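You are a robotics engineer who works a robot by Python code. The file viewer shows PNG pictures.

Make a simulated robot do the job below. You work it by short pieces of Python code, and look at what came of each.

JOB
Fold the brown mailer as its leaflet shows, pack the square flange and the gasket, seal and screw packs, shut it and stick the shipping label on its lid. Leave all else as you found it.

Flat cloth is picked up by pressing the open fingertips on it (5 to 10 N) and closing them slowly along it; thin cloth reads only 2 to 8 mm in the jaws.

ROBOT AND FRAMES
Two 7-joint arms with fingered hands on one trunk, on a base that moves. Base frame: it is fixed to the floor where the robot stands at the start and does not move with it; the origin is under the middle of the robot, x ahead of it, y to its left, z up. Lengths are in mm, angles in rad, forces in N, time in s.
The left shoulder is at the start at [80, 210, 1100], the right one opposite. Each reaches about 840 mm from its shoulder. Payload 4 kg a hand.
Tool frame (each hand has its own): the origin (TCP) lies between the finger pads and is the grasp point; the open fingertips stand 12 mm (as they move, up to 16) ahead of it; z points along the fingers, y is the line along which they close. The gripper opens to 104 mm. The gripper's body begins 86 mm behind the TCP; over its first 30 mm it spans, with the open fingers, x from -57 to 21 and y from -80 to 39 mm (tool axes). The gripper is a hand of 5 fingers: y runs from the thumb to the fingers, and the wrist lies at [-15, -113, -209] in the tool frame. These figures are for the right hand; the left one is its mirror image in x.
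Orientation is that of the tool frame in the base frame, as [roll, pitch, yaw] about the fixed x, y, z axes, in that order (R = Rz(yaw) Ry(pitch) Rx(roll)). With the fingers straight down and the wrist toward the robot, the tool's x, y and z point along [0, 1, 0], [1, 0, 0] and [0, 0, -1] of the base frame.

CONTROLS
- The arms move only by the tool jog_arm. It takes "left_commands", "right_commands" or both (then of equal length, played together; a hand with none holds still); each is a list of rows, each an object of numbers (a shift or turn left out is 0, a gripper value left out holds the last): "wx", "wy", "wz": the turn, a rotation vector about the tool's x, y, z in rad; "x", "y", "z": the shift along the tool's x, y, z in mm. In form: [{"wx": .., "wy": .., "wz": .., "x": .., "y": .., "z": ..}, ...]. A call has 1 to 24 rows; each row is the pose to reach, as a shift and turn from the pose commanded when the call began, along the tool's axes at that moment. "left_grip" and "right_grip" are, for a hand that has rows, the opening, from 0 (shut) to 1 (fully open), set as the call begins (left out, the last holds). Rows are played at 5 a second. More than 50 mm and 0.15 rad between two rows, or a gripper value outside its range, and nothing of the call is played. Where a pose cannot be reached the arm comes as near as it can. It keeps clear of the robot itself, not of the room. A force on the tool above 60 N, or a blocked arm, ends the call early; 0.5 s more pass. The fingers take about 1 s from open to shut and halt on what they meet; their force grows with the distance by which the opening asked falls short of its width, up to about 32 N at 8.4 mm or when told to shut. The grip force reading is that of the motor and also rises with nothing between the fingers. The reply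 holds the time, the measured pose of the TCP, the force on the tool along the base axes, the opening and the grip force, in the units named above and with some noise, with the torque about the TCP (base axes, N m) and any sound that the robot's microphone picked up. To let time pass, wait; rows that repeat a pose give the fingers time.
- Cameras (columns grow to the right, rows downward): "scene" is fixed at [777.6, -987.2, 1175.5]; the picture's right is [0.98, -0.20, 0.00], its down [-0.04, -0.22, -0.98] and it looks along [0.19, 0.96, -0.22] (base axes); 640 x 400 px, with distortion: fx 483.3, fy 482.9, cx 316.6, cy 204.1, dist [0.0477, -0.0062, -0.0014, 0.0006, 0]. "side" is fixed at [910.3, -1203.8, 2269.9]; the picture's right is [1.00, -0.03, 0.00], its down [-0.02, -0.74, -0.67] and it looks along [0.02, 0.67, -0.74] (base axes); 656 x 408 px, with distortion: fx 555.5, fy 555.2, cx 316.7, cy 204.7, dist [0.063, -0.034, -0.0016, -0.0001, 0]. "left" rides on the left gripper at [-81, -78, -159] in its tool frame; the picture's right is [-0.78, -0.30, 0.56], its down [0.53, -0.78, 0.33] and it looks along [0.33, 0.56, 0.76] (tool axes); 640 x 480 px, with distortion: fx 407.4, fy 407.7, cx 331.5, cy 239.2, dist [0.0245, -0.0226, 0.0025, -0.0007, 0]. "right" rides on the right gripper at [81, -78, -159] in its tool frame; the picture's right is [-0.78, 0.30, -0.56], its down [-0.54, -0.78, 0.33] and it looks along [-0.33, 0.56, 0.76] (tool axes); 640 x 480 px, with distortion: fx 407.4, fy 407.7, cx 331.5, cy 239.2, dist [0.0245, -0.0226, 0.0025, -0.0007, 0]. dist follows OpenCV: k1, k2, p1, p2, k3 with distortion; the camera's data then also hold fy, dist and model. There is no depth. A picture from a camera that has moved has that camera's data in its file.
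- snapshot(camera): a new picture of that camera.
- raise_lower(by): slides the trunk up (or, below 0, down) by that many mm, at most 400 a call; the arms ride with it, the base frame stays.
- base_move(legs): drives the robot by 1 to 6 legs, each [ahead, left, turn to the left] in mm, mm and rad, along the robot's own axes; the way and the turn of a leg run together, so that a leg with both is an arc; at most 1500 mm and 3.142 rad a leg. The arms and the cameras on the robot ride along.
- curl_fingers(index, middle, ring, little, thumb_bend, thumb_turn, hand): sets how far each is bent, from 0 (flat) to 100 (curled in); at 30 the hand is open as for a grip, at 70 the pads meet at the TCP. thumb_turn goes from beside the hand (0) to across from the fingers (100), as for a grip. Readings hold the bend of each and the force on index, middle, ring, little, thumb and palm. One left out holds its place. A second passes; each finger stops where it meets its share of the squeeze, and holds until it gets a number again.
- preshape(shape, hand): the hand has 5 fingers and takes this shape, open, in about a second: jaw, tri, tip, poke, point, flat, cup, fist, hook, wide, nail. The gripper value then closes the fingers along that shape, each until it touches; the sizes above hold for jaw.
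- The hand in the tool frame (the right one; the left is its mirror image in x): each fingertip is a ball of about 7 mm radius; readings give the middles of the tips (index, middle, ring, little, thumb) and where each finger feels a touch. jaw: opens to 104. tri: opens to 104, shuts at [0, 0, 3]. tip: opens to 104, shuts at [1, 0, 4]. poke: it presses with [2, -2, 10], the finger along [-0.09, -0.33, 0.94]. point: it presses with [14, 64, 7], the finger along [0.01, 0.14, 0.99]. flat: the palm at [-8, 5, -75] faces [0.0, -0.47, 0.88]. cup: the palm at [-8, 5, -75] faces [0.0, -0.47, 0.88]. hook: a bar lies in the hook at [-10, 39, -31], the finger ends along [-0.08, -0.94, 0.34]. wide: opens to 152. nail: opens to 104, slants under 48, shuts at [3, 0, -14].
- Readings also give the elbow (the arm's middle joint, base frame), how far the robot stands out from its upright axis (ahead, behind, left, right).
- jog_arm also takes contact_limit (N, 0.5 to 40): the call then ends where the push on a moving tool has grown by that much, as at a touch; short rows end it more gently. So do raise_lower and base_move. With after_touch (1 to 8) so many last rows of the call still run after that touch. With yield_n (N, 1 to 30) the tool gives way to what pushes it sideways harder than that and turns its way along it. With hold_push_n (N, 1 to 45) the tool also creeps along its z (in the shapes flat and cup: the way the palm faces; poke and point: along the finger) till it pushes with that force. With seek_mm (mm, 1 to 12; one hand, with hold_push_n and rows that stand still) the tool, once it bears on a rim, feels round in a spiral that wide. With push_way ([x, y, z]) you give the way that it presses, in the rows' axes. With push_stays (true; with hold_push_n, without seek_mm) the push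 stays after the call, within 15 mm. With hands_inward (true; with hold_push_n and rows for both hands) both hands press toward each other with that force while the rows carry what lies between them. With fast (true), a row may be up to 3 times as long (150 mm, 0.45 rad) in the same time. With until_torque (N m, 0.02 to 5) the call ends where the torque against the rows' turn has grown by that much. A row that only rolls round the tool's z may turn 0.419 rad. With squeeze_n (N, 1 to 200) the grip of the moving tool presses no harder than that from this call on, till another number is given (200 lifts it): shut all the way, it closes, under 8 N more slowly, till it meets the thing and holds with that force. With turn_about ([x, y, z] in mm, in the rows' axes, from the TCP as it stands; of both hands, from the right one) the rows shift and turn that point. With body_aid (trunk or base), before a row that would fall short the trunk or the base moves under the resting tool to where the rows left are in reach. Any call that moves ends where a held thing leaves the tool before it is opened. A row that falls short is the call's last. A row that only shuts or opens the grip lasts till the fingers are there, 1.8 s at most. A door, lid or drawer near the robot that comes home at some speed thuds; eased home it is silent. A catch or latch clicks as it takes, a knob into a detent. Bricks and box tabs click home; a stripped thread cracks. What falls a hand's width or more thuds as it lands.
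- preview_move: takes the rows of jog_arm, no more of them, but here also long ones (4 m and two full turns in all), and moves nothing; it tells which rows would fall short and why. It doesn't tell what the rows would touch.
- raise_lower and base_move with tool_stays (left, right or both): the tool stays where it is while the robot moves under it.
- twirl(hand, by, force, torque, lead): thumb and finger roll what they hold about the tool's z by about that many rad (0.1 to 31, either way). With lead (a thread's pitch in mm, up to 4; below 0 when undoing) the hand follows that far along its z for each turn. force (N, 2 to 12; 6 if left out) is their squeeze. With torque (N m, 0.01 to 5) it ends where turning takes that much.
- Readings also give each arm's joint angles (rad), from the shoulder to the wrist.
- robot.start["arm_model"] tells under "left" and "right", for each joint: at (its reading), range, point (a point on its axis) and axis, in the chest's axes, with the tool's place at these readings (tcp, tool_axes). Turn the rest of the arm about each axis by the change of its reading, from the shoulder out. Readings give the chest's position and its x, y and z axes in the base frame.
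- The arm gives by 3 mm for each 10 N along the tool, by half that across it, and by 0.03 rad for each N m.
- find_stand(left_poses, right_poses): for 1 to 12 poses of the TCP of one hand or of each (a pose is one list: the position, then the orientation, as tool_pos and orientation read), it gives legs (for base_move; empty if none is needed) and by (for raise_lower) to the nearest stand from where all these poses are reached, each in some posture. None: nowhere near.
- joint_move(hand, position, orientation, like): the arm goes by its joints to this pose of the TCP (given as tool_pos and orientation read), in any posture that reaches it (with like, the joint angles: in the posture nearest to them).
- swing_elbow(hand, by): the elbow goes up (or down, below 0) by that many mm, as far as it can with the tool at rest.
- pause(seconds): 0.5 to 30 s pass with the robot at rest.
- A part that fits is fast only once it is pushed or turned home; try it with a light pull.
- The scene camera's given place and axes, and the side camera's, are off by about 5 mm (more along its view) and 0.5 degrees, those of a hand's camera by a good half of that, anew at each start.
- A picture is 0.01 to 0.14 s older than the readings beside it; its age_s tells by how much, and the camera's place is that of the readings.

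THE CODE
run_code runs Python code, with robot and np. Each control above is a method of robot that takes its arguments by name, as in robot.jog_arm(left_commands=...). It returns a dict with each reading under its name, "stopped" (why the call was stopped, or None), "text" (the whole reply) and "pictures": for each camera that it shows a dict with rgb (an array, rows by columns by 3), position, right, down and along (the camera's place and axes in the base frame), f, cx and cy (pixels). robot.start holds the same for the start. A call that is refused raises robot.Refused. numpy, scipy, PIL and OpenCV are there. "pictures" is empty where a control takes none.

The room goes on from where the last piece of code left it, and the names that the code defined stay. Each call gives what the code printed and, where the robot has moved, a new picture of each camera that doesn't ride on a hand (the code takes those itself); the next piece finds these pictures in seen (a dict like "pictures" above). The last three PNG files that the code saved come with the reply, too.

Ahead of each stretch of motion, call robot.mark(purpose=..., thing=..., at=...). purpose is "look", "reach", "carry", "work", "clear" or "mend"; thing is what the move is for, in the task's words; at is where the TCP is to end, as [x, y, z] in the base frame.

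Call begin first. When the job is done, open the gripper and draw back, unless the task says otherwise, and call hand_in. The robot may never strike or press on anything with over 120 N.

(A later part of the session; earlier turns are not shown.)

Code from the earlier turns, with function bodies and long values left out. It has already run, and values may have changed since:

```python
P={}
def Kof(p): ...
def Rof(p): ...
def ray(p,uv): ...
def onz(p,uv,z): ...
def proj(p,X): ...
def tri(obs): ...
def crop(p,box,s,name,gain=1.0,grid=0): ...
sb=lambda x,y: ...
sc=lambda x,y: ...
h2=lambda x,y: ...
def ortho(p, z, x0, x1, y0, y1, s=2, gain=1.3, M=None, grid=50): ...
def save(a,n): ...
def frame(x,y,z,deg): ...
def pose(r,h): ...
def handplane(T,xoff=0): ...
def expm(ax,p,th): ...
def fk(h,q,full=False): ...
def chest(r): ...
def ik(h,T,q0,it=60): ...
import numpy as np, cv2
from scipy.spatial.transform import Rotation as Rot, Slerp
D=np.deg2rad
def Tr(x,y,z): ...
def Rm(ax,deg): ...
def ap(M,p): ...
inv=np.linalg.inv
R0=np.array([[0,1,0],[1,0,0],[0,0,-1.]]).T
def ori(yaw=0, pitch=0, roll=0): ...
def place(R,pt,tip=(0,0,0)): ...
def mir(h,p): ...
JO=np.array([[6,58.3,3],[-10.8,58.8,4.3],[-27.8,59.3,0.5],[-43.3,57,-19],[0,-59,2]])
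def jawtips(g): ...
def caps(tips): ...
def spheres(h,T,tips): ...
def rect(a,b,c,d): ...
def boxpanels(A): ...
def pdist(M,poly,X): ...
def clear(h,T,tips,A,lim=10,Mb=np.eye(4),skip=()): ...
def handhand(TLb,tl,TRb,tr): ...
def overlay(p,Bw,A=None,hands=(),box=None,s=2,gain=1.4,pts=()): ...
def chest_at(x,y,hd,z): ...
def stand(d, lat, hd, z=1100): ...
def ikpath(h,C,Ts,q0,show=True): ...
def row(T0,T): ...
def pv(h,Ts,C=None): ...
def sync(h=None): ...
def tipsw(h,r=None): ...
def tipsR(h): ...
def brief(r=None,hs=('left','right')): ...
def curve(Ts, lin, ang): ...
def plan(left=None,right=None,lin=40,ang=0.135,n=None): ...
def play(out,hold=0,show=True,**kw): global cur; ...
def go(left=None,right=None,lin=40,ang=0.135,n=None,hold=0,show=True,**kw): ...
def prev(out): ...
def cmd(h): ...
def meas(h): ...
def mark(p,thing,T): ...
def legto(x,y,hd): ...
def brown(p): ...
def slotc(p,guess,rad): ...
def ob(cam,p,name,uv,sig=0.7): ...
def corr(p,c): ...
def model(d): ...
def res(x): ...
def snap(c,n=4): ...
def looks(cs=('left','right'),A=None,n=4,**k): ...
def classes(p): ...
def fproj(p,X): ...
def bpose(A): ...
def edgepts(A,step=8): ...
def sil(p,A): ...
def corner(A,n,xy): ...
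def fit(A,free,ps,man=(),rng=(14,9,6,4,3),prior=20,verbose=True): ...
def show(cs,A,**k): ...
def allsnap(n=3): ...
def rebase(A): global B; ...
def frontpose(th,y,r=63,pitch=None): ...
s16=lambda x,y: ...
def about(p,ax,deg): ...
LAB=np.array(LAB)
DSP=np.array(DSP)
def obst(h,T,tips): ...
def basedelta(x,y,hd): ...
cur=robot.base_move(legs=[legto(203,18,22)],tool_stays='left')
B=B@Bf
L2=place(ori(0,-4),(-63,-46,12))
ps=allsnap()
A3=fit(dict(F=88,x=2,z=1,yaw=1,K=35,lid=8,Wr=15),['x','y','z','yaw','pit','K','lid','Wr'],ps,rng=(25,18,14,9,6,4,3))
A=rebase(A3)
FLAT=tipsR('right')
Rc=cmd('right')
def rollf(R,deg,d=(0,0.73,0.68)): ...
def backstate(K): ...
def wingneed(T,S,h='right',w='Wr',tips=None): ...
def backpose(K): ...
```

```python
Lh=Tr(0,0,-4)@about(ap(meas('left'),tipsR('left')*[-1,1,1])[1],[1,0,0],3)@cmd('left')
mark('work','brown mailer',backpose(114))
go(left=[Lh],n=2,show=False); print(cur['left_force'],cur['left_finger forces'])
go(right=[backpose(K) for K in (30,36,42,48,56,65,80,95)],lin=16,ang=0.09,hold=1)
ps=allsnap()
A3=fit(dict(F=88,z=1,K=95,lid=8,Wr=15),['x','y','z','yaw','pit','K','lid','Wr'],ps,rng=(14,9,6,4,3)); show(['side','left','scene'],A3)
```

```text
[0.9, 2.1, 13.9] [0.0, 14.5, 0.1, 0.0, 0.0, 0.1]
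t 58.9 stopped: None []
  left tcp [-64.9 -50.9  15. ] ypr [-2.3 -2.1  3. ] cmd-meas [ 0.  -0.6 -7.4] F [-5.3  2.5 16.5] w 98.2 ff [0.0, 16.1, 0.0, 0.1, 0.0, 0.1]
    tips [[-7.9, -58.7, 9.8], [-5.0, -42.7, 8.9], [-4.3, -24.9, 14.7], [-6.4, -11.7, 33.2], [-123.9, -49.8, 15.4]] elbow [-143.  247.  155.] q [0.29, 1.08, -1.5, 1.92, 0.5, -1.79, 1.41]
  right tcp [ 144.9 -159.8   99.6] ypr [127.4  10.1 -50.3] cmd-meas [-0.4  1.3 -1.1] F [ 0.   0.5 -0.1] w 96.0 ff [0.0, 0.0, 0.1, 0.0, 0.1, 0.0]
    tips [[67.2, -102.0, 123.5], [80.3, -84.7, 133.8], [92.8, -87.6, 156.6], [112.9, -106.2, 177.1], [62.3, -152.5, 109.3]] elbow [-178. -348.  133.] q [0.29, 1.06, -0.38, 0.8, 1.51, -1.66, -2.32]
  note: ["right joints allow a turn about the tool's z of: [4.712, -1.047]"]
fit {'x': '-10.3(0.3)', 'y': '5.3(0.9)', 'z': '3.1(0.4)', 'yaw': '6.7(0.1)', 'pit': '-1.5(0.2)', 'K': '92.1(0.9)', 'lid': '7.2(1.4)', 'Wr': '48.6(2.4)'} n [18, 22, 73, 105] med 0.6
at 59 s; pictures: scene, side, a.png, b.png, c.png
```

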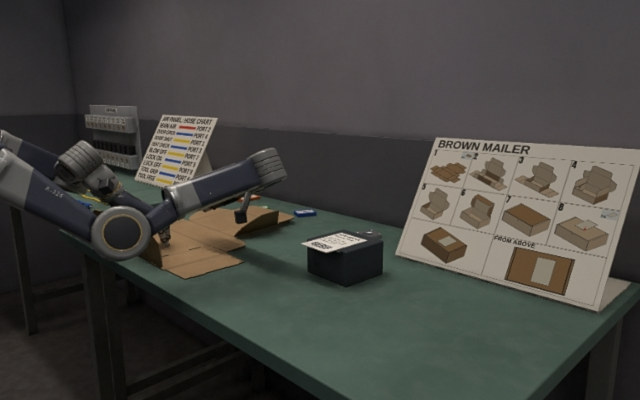

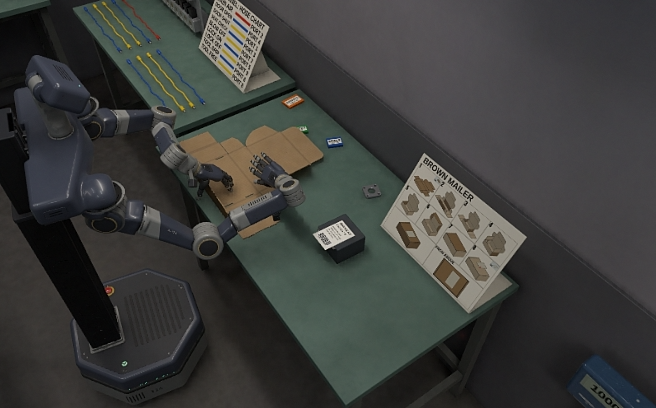

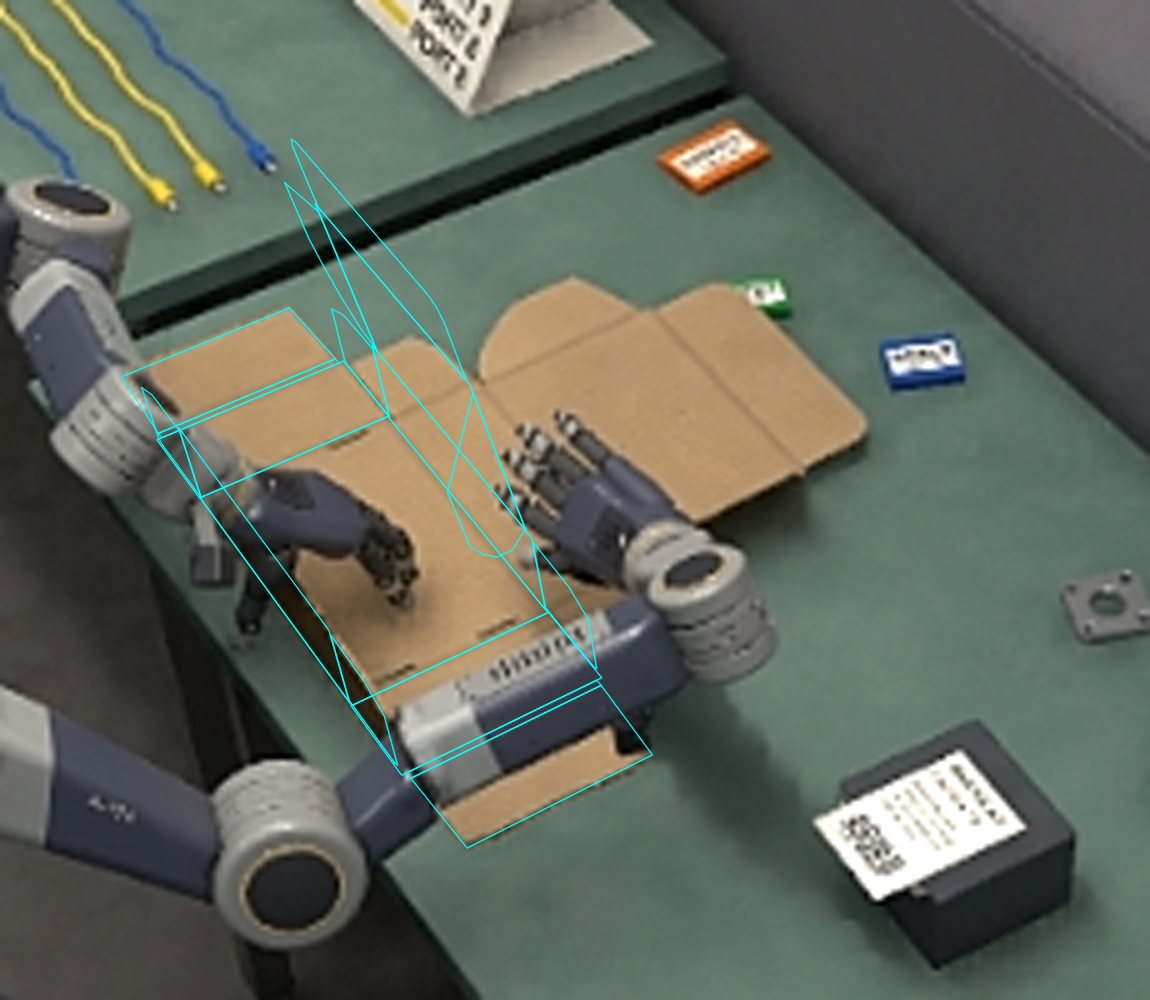

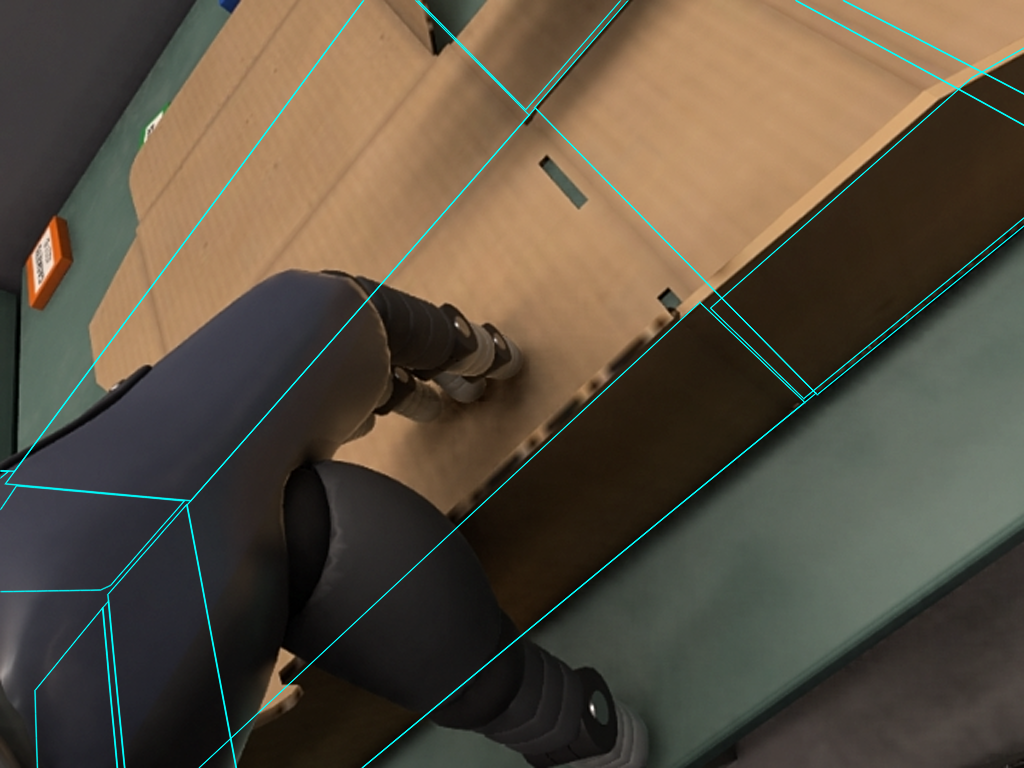

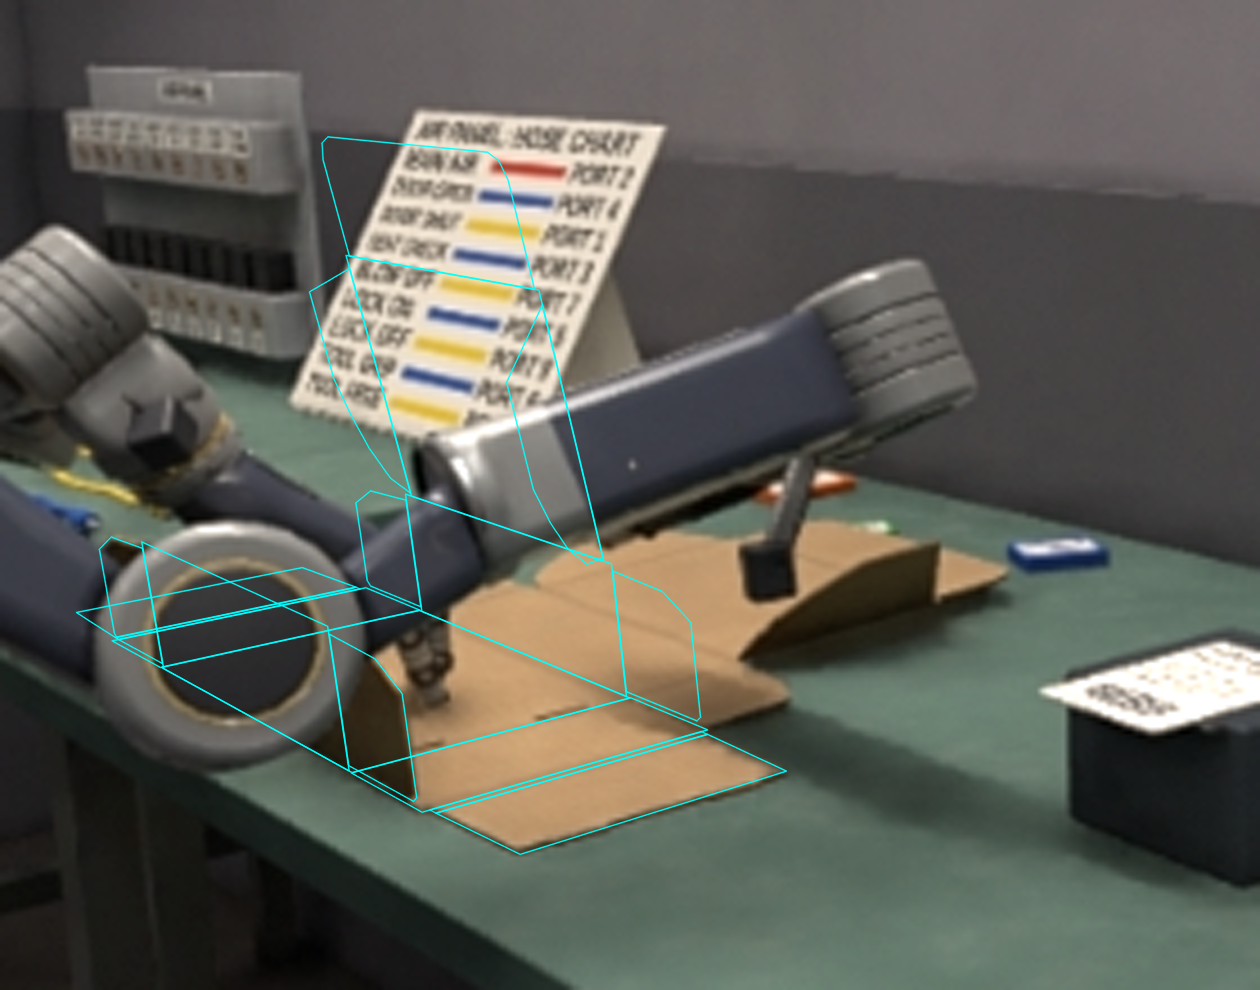

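```python
A3=fit(dict(F=88,x=-10,y=5,z=1,yaw=6.7,K=10,lid=0,Wr=45),['x','y','z','yaw','K','lid','Wr','tuck'],ps,rng=(14,9,6,4,3)); show(['side','left','scene'],A3)
A=rebase(A3); print(B[:3,3],np.rad2deg(np.arctan2(B[1,0],B[0,0]))); brief()
print(ap(inv(B),LAB),ap(inv(B),DSP[:4])); print(ap(inv(B),[*cur['robot x, y, heading'][:2],0]))
print([corner(A,'lid',(x,-114)) for x in (0,40,80,120,154)])
```

```text
fit {'x': '-10.2(0.2)', 'y': '6.4(0.6)', 'z': '1.6(0.4)', 'yaw': '6.6(0.1)', 'K': '4.5(0.4)', 'lid': '-1.2(0.5)', 'Wr': '50.2(0.6)', 'tuck': '-1.0(0.5)'} n [63, 99, 141, 181] med 0.6
[609.8 263.7 801.5] 31.7537995642622
t 58.9 stopped: None []
  left tcp [-61.  -50.6  15. ] ypr [-8.9 -2.1  3. ] cmd-meas [-0.  -0.6 -7.4] F [-4.9  3.1 16.5] w 98.2 ff [0.0, 16.1, 0.0, 0.1, 0.0, 0.1]
    tips [[-5.3, -64.9, 9.8], [-0.5, -49.4, 8.9], [2.2, -31.8, 14.7], [1.7, -18.4, 33.2], [-119.4, -42.7, 15.4]] elbow [-104.  255.  155.] q [0.29, 1.08, -1.5, 1.92, 0.5, -1.79, 1.41]
  right tcp [ 134.9 -182.9   99.6] ypr [120.8  10.1 -50.3] cmd-meas [-0.2  1.3 -1.1] F [ 0.1  0.5 -0.1] w 96.0 ff [0.0, 0.0, 0.1, 0.0, 0.1, 0.0]
    tips [[64.4, -116.6, 123.5], [79.4, -100.9, 133.8], [91.5, -105.2, 156.6], [109.3, -126.0, 177.1], [53.7, -166.2, 109.3]] elbow [-207. -332.  133.] q [0.29, 1.06, -0.38, 0.8, 1.51, -1.66, -2.32]
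  note: ["right joints allow a turn about the tool's z of: [4.712, -1.047]"]
[[ 103.  -445.3   74.6]
 [ 217.  -450.3   78. ]
 [ 213.9 -527.3   77.9]
 [ 101.9 -520.7   74.2]] [[ 135.  -429.8   74.5]
 [ 242.7 -431.1   74.6]
 [ 236.9 -549.1   77.1]
 [ 130.  -545.4   76.7]]
[-472.5   10.5 -801.5]
[array([ 156.3, -114. ,    6.7]), array([ 196.2, -114. ,    9. ]), array([ 236.1, -114. ,   11.3]), array([ 276.1, -114. ,   13.6]), array([ 310. , -114. ,   15.6])]
at 59 s; pictures: a.png, b.png, c.png
```

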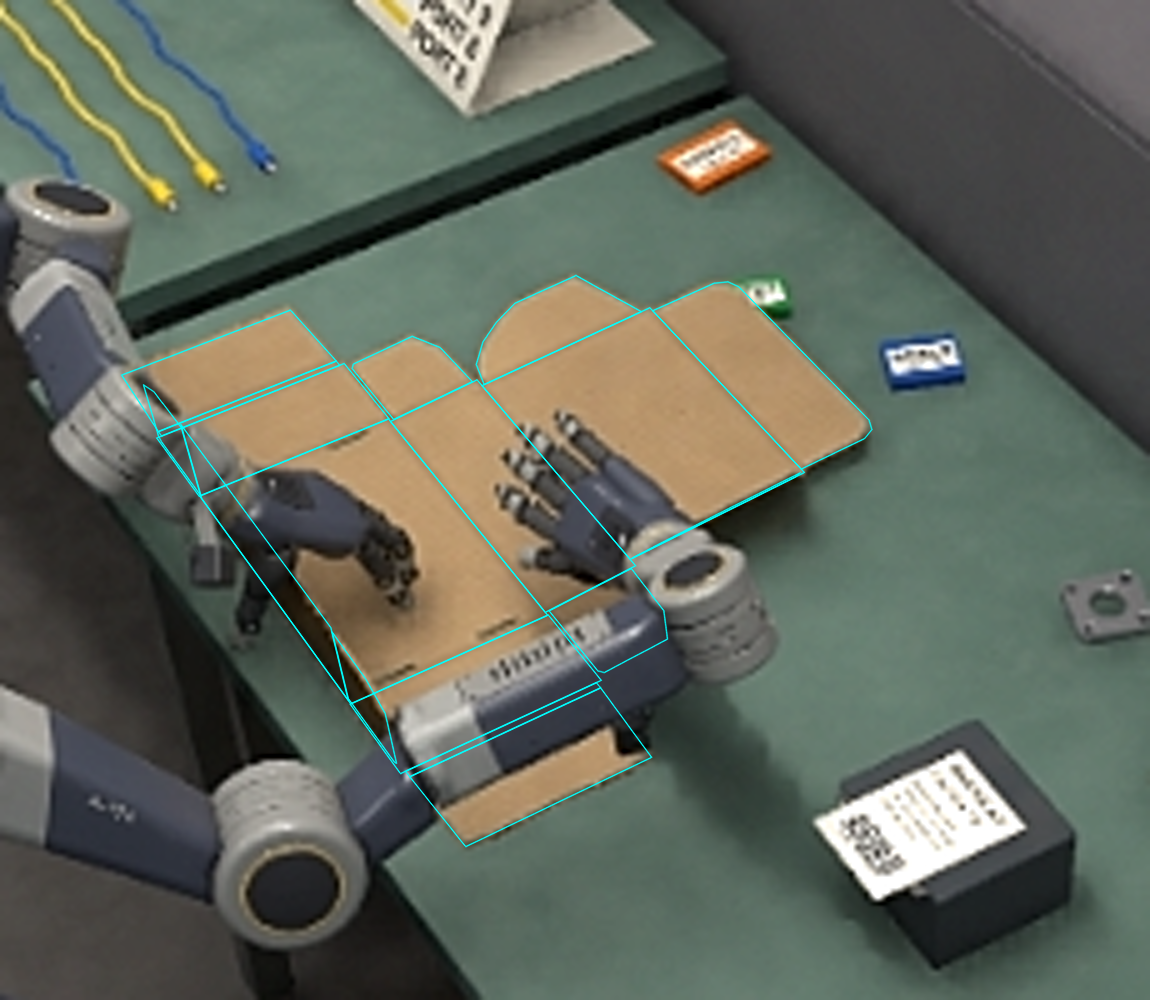

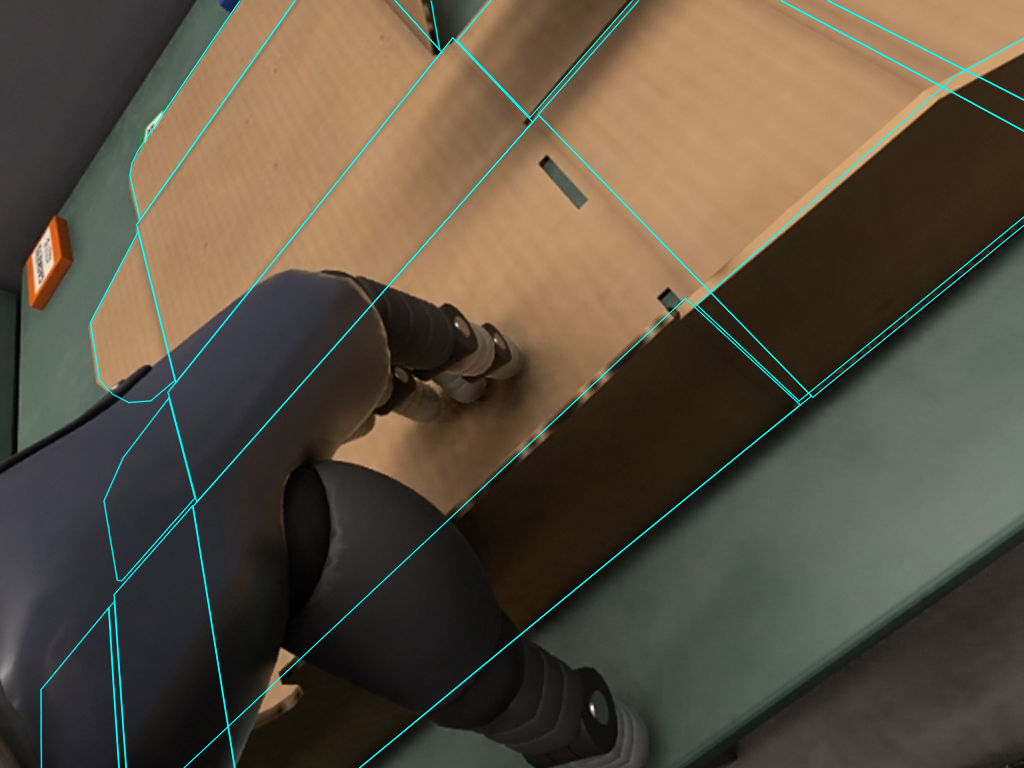

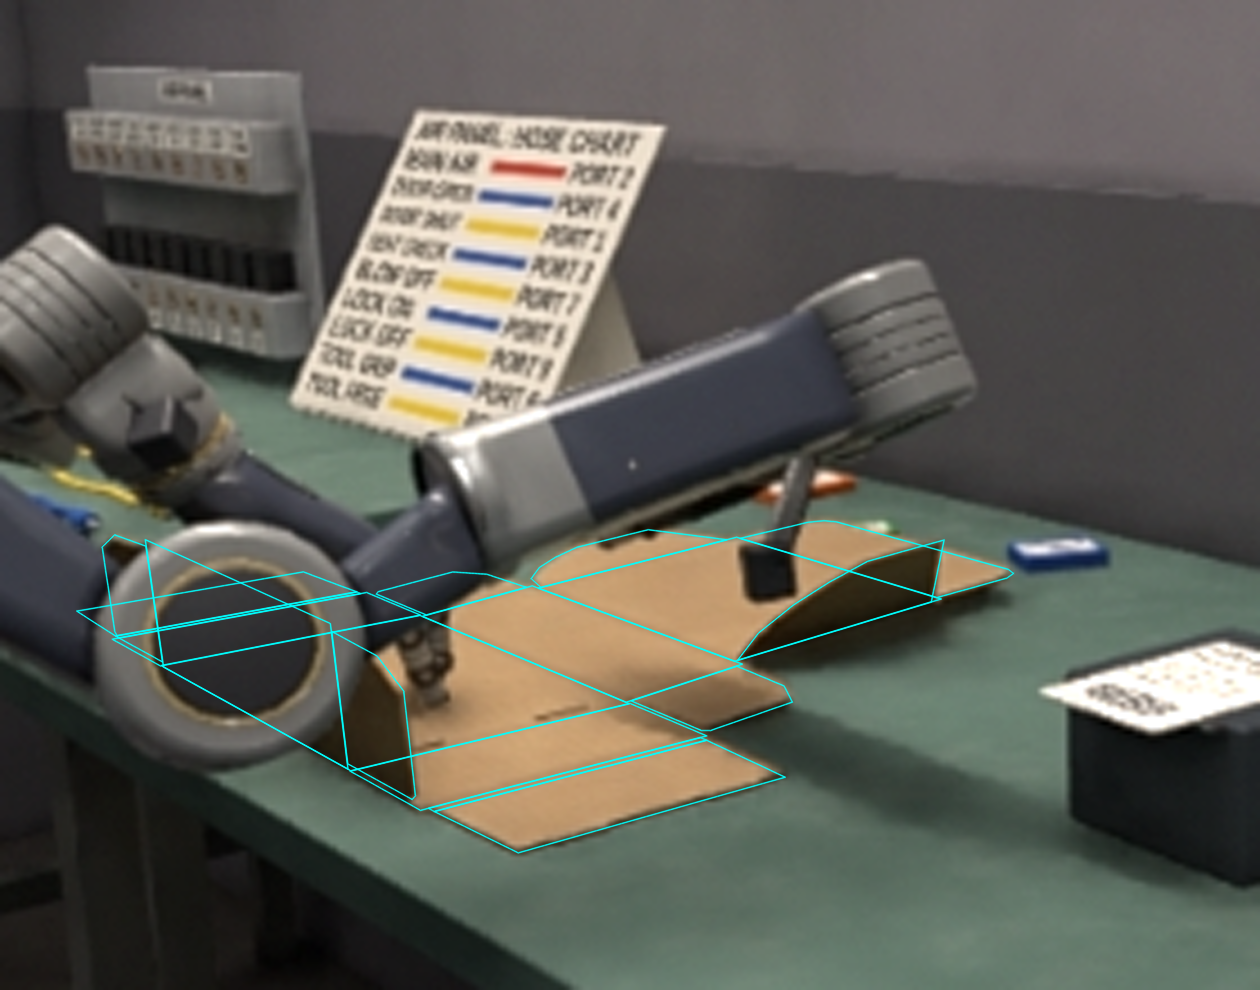

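```python
A.update(z=0.5,K=5)
def wingR(S,w,da,beta):
    # hand at a wing: thumb outside, fingers inside; da: misalignment toward a steeper wing; beta: lean along the hinge
    M=boxpanels({**S,w:S[w]+da})[w][0]; sy=-1 if w=='Wr' else 1
    y=M[:3,2]; z=-sy*M[:3,1]*np.cos(D(beta))+M[:3,0]*np.sin(D(beta))
    return np.c_[np.cross(y,z),y,z]
def kstate(K): return dict(F=88,K=K,lid=np.interp(K,[5,30,114],[-1,9,15]),Wr=np.interp(K,[5,30],[50,57]))
def kpose(K,rl=100,s=47):
    S=kstate(K); c=corner(S,'Wr',(rl,-s))
    return place(wingR(S,'Wr',np.interp(K,[5,30,114],[15,10,-5]),np.interp(K,[5,30,114],[22,10,-35])),c,(0,0,3))
Lh=place(ori(0,-4,6),(-1,5,8),mir('left',JO[1]))
print(clear('right',meas('right'),JO,A,40),clear('left',Lh,JO,A,10))
TP=jawtips(0.03)
for K in (5,20,40,60,80,100,114):
    T=kpose(K); print(K,T[:3,3],clear('right',T,TP,kstate(K),20,skip=('Wr',)),obst('right',T,TP)[0],handhand(Lh,JO,T,TP),clear('left',Lh,JO,kstate(K),30,skip=('base','F','Fl','Fr','Sr','Kr','K')))
c0=ap(B,[-452,-5,0]); C=chest_at(c0[0],c0[1],31.7,1100); print(C[:3,3])
RP=[B@kpose(K) for K in (5,20,40,60,80,100,114)]
print(pv('left',[B@Tr(0,0,10)@Lh,B@Lh],C)['text'][:150]); print(pv('right',[B@Tr(-20,-30,50)@kpose(5)]+RP,C)['text'][:250])
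ikpath('right',C,RP,cur['right_joint angles']); ikpath('left',C,[B@Lh],cur['left_joint angles']);
```

```text
[] [('base', 'index3', 0.4), ('F', 'thumb1', -3.7), ('table', 'index3', 2.4)]
5 [ 252.2 -145.9   51. ] [] ('label', 'wrist', 103.0) (237.7, 'middle1', 'palm') [('table', 'index3', 2.4)]
20 [ 224.6 -143.2  104.2] [] ('label', 'wrist', 131.0) (208.7, 'palm', 'palm') [('table', 'index3', 2.4)]
40 [ 170.8 -141.4  151.8] [] ('label', 'wrist', 154.0) (173.1, 'palm', 'palm') [('table', 'index3', 2.4)]
60 [ 110.6 -141.5  174.2] [] ('label', 'wrist', 176.0) (132.9, 'cam', 'palm') [('table', 'index3', 2.4)]
80 [  46.5 -141.6  173.7] [] ('label', 'cam', 201.0) (71.2, 'cam', 'palm') [('table', 'index3', 2.4)]
100 [ -13.1 -141.6  150.5] [] ('label', 'cam', 227.0) (22.3, 'cam', 'palm') [('table', 'index3', 2.4)]
114 [ -48.  -141.6  122.4] [] ('label', 'cam', 248.0) (5.4, 'cam', 'little1') [('lid', 'palm', 19.6), ('tuck', 'wrist', 11.8), ('table', 'index3', 2.4)]
[ 228.1   21.5 1100. ]
every row is in reach
left fingertips at the last pose, as now bent (base frame): [[622.0, 187.0, 801.0], [618.0, 203.0, 802.0], [611.0, 219.0, 808.0]
every row is in reach
right fingertips at the last pose, as now bent (base frame): [[544.0, 81.0, 879.0], [539.0, 98.0, 896.0], [531.0, 94.0, 919.0], [534.0, 78.0, 949.0], [567.0, 34.0, 868.0]]
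r [0.27, 1.16, -0.32, 0.42, 1.45, -1.37, -1.95] err 0 0.00 elbow box [-119. -295.  163.] wrist [ 178. -333.  179.]
r [0.36, 0.98, -0.33, 0.9, 1.43, -1.38, -1.92] err 0 0.00 elbow box [-154. -307.  117.] wrist [ 129. -330.  217.]
r [0.45, 0.82, -0.32, 1.29, 1.45, -1.42, -1.98] err 0 0.00 elbow box [-192. -312.   81.] wrist [  61. -332.  243.]
r [0.53, 0.69, -0.31, 1.55, 1.5, -1.52, -2.1] err 0 0.00 elbow box [-226. -311.   56.] wrist [   2. -339.  250.]
r [0.63, 0.52, -0.31, 1.8, 1.52, -1.62, -2.27] err 0 0.00 elbow box [-270. -299.   30.] wrist [ -63. -342.  243.]
r [0.74, 0.29, -0.31, 2.02, 1.49, -1.72, -2.55] err 0 0.00 elbow box [-330. -265.    6.] wrist [-130. -338.  218.]
r [0.82, 0.06, -0.3, 2.13, 1.41, -1.79, -2.85] err 0 0.00 elbow box [-380. -218.   -2.] wrist [-177. -331.  188.]
l [0.2, 1.08, -1.49, 1.91, 0.53, -1.88, 1.44] err 0 0.00 elbow box [-119.  275.  158.] wrist [-158.  -13.  232.]
at 59 s; pictures: scene, side
```

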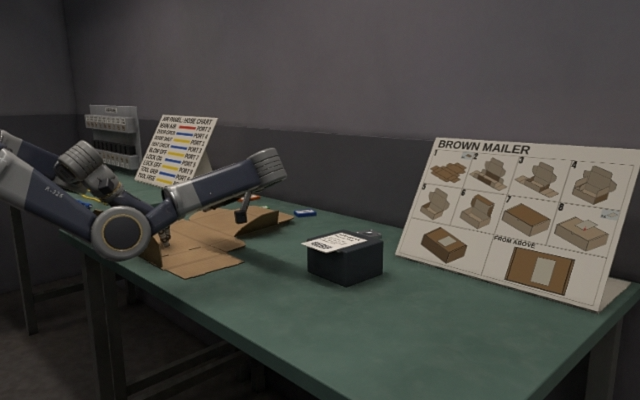

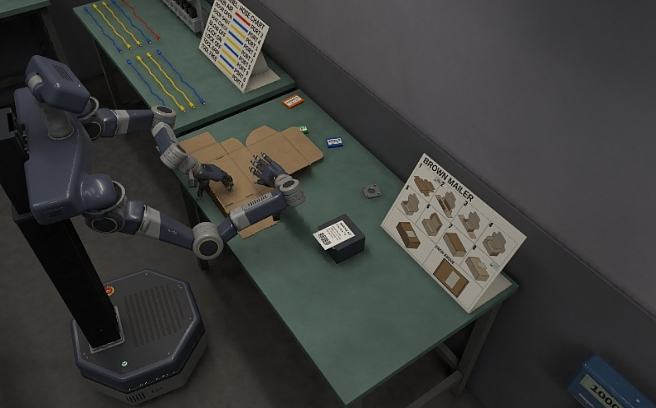

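```python
Lh=place(ori(0,-4,6),(-8,45,8),mir('left',JO[1]))
mark('mend','brown mailer',Lh)
Db=basedelta(228,21.5,31.7)
Lb=inv(Db)@Tr(0,0,14)@Lh; print(Lb[:3,3],cmd('left')[:3,3],(Db@Tr(0,0,20)@cmd('left'))[:3,3], (Db@cmd('right'))[:3,3])
for u in (0,.5,1):
    f,_=curve([np.eye(4),Db],1,1); print(clear('left',f(u)@Tr(0,0,22)@cmd('left'),JO,A,15),clear('right',f(u)@cmd('right'),JO,A,40),clear('left',f(u)@Lb,JO,A,15))
```

```text
[-85.8 -15.5  29.2] [-61.  -51.2   7.6] [-36.1   2.7  27.6] [178.6 -93.3  98.5]
[('base', 'middle3', 14.4), ('F', 'thumb1', 4.4)] [] [('base', 'index3', 14.4)]
[('base', 'middle3', 14.4), ('F', 'thumb1', -3.3)] [('Wr', 'thumb3', 35.3)] [('base', 'index3', 14.4)]
[('base', 'middle3', 14.4), ('F', 'thumb2', -10.2)] [('Wr', 'thumb3', 23.7)] [('base', 'index3', 14.4), ('F', 'thumb1', 8.1)]
at 59 s; pictures: none, as the robot has not moved
```

```python
cur=robot.preshape(shape='tip',hand='right'); print(cur['right_fingertips'],cur['right_grip_width'])
Rpre=kpose(5)@Tr(0,0,-55); Rb=inv(Db)@Rpre
out=plan(left=[Tr(0,0,21)@cmd('left'),Lb],right=[Rb]); n=len(out['left'])
for a,b in zip(out['left'],out['right']): print(clear('left',a,JO,A,6),clear('right',b,JO,A,30),obst('right',b,JO)[0])
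prev(out)
```

```text
[[-1.0, 58.7, 2.2], [-8.7, -4.7, -45.6], [-24.9, -7.8, -49.5], [-37.0, -7.6, -55.9], [8.5, -53.9, 2.8]] 93.1
[('F', 'thumb1', 1.0)] [] ('label', 'wrist', 105.0)
[('F', 'thumb1', 3.9)] [] ('label', 'wrist', 101.0)
[('F', 'thumb1', 5.8)] [] ('label', 'wrist', 99.0)
[] [] ('label', 'wrist', 98.0)
[] [] ('label', 'wrist', 99.0)
[] [] ('label', 'flange', 100.0)
preview (6 rows): ['every row is in reach']
at 61 s; pictures: scene, side
```

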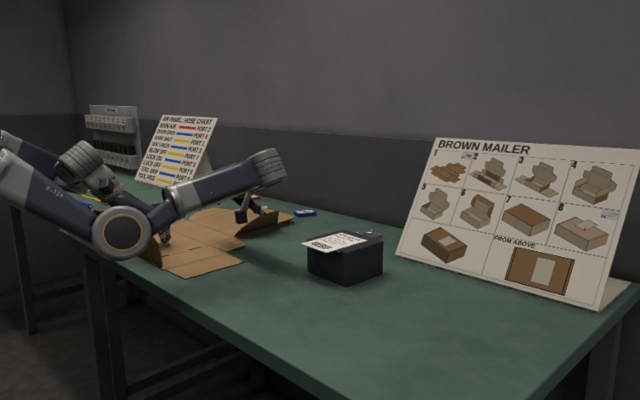

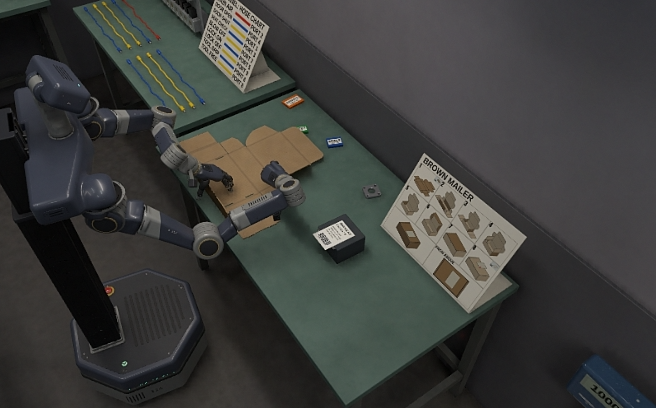

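```python
play(out,right_grip=0.5,show=False)
cur=robot.base_move(legs=[legto(228,21.5,31.7)]); sync(); brief(); print(cur['robot x, y, heading'],cur['right_fingertips'])
ps=allsnap()
A3=fit(A,['x','y','z','yaw','K','lid','Wr','F'],ps,rng=(9,6,4,3)); show(['side','left','right'],A3)
```

```text
t 66.1 stopped: None []
  left tcp [-66.6  35.5  29.8] ypr [ 0.  -3.9  6.1] cmd-meas [0. 0. 0.] F [ 0.  -0.1 -0.7] w 98.1 ff [0.1, 0.0, 0.1, 0.2, 0.0, 0.0]
    tips [[-9.6, 30.1, 22.5], [-7.9, 47.0, 23.3], [-7.0, 63.7, 29.1], [-9.0, 75.9, 48.3], [-125.5, 34.3, 32.0]] elbow [-131.  317.  168.] q [0.35, 1.13, -1.52, 2.06, 0.59, -1.9, 1.43]
  right tcp [ 229.9 -168.6   98.6] ypr [ 91.7  25.1 -26.6] cmd-meas [0. 0. 0.] F [0.4 0.6 0.6] w 52.0 ff [0.0, 0.1, 0.0, 0.1, 0.0, 0.1]
    tips [[230.6, -137.3, 109.1], [217.6, -192.1, 138.0], [228.5, -201.0, 150.8], [235.9, -206.1, 160.7], [232.3, -198.2, 82.1]] elbow [-134. -322.  145.] q [0.38, 1.11, -0.35, 0.7, 1.45, -1.45, -1.75]
[227.6, 13.3, 0.561] [[0.2, 32.7, 4.1], [-8.8, -4.2, -46.5], [-25.3, -7.1, -55.5], [-36.8, -7.7, -62.3], [-0.3, -33.9, 2.8]]
fit {'x': '0.5(0.3)', 'y': '0.6(0.5)', 'z': '1.7(0.3)', 'yaw': '0.1(0.1)', 'K': '4.0(0.3)', 'lid': '-0.9(0.4)', 'Wr': '15.7(0.8)', 'F': '78.1(2.0)'} n [55, 77, 205, 189] med 0.62
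at 66 s; pictures: scene, side, a.png, b.png, c.png
```

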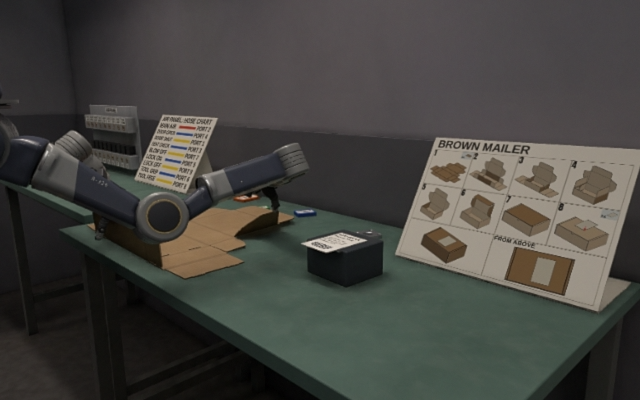

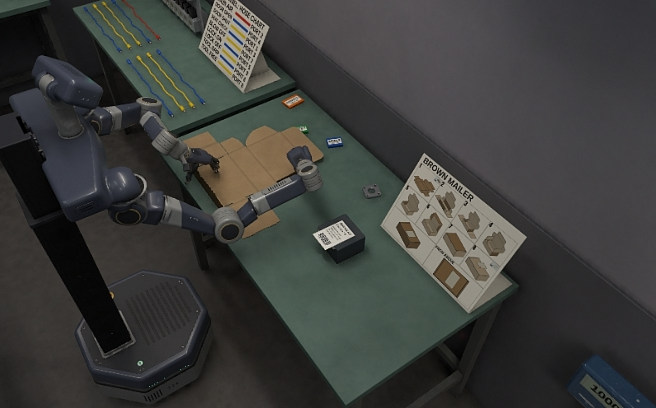

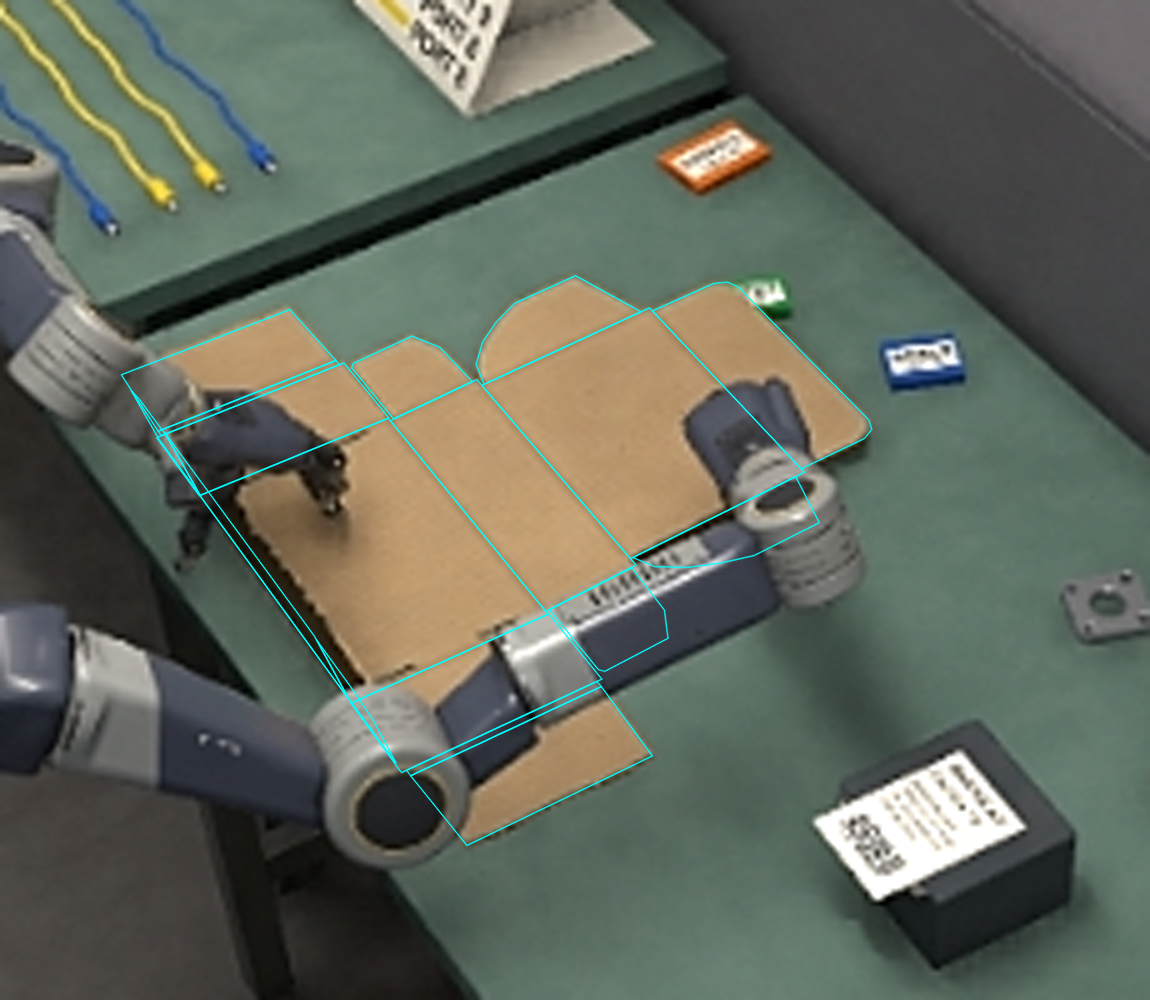

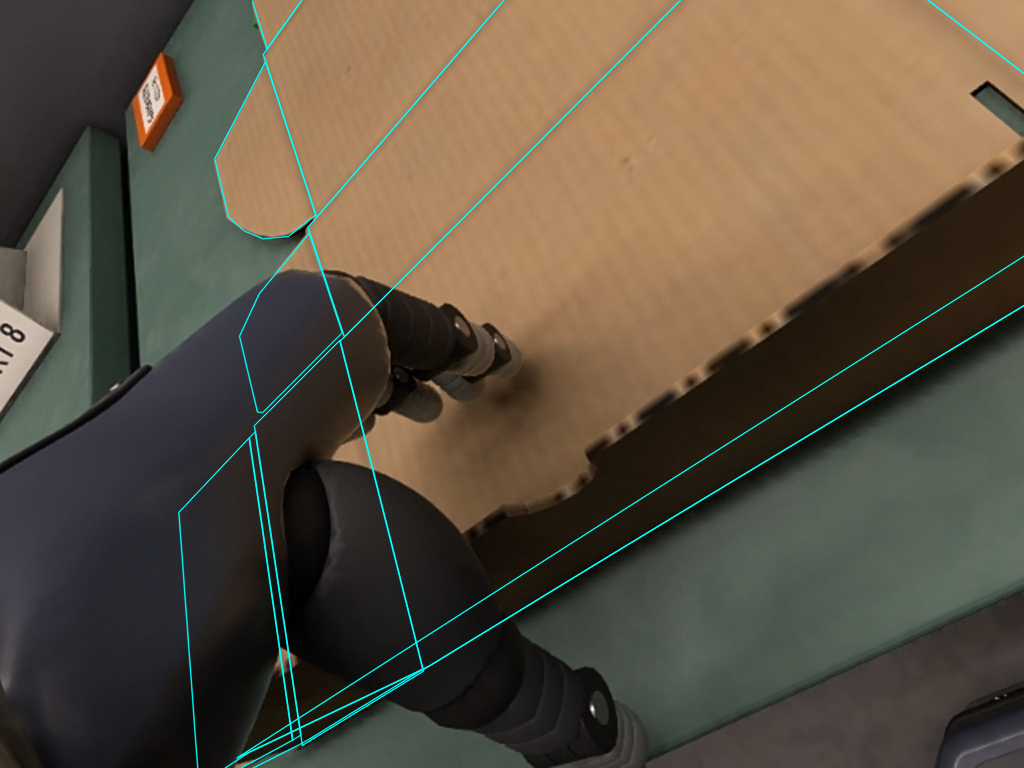

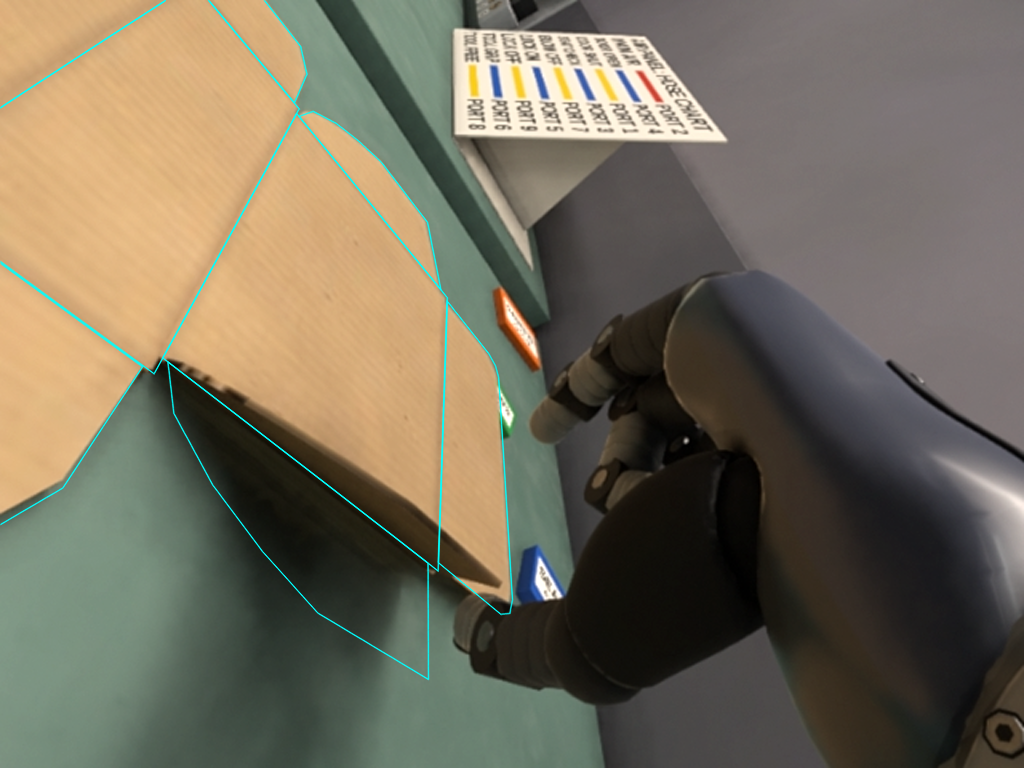

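```python
A=dict(F=88,z=1,K=4,lid=-1,Wr=50,x=.5,y=.6,yaw=.1)
A=fit(A,['Wr'],[],man=[(P['right'],'Wr',(125,-69),s16(501,583))],rng=(1,)); A=rebase(A)
W0=A['Wr']
def kstate(K): return dict(F=88,z=1,K=K,lid=np.interp(K,[4,30,114],[-1,9,15]),Wr=np.interp(K,[4,30],[W0,W0+6]))
def kpose(K,rl=102,s=49):
    S=kstate(K); c=corner(S,'Wr',(rl,-s))
    return place(wingR(S,'Wr',np.interp(K,[4,30,114],[12,8,-4]),np.interp(K,[4,30,114],[22,10,-42])),c,(0,0,3))
mark('reach','brown mailer',kpose(4))
Lh=place(ori(0,-4,4),(-8,45,8),mir('left',JO[1]))
go(left=[Lh,Tr(0,0,-7)@Lh],right=[kpose(4)],lin=14,hold=0)
play({'right':[kpose(4)]},right_grip=0.0,squeeze_n=20); print(cur['right_grip_force'],cur['right_fingertips'])
ps=allsnap(); show(['side','right'],A)
```

```text
fit {'Wr': '53.1(0.3)'} n [] med 0.6
t 67.6 stopped: None []
  left tcp [-67.2  34.2  15.1] ypr [ 0.  -2.4  4.1] cmd-meas [ 0.8 -0.3 -6.5] F [-2.4  0.8 14.4] w 97.4 ff [0.0, 14.3, 0.0, 0.0, 0.1, 0.0]
    tips [[-10.0, 28.7, 9.5], [-9.5, 45.9, 9.9], [-7.7, 62.5, 15.1], [-10.2, 75.3, 33.8], [-126.2, 32.9, 15.7]] elbow [-142.  326.  159.] q [0.4, 1.08, -1.58, 2.06, 0.5, -1.83, 1.44]
  right tcp [ 252.5 -144.9   52.4] ypr [ 91.3  24.9 -25.2] cmd-meas [ 2.4 -0.2 -0.1] F [-0.3  0.2 -0.2] w 52.0 ff [0.0, 0.0, 0.0, 0.1, 0.0, 0.0]
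    tips [[253.4, -113.6, 62.7], [241.2, -168.3, 92.2], [252.4, -177.1, 104.7], [260.1, -182.1, 114.5], [254.6, -174.6, 35.9]] elbow [-116. -295.  165.] q [0.27, 1.18, -0.33, 0.42, 1.45, -1.37, -1.92]
  note: ["left joints allow a turn about the tool's z of: [4.189, -1.571]", "right joints allow a turn about the tool's z of: [3.84, -0.175]"]
t 70.6 stopped: None []
  left tcp [-65.4  33.7  13.5] ypr [ 0.  -2.3  4.1] cmd-meas [-1.   0.2 -4.9] F [-4.5  1.  14.8] w 97.8 ff [0.1, 14.5, 0.0, 0.0, 0.0, 0.0]
    tips [[-8.2, 28.3, 8.0], [-5.9, 45.0, 8.3], [-5.8, 62.0, 13.5], [-8.4, 74.9, 32.2], [-124.3, 32.5, 14.1]] elbow [-139.  323.  156.] q [0.4, 1.08, -1.58, 2.06, 0.5, -1.83, 1.44]
  right tcp [ 253.5 -145.9   53.6] ypr [ 91.2  25.1 -25.3] cmd-meas [ 1.3  0.8 -1.3] F [1.2 1.7 1.1] w 0.1 ff [19.7, 0.0, 0.1, 0.0, 18.3, 0.1]
    tips [[253.1, -140.5, 51.1], [239.8, -171.7, 99.2], [250.8, -180.7, 110.0], [258.4, -185.1, 119.1], [254.6, -152.9, 47.6]] elbow [-119. -299.  166.] q [0.27, 1.18, -0.33, 0.41, 1.45, -1.37, -1.92]
  note: ["right joints allow a turn about the tool's z of: [3.84, -0.175]"]
19.7 [[2.2, 3.9, 4.0], [-9.3, -3.8, -53.2], [-25.0, -7.5, -61.0], [-36.1, -7.8, -67.0], [0.2, -8.9, 2.6]]
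at 71 s; pictures: scene, side, a.png, b.png
```

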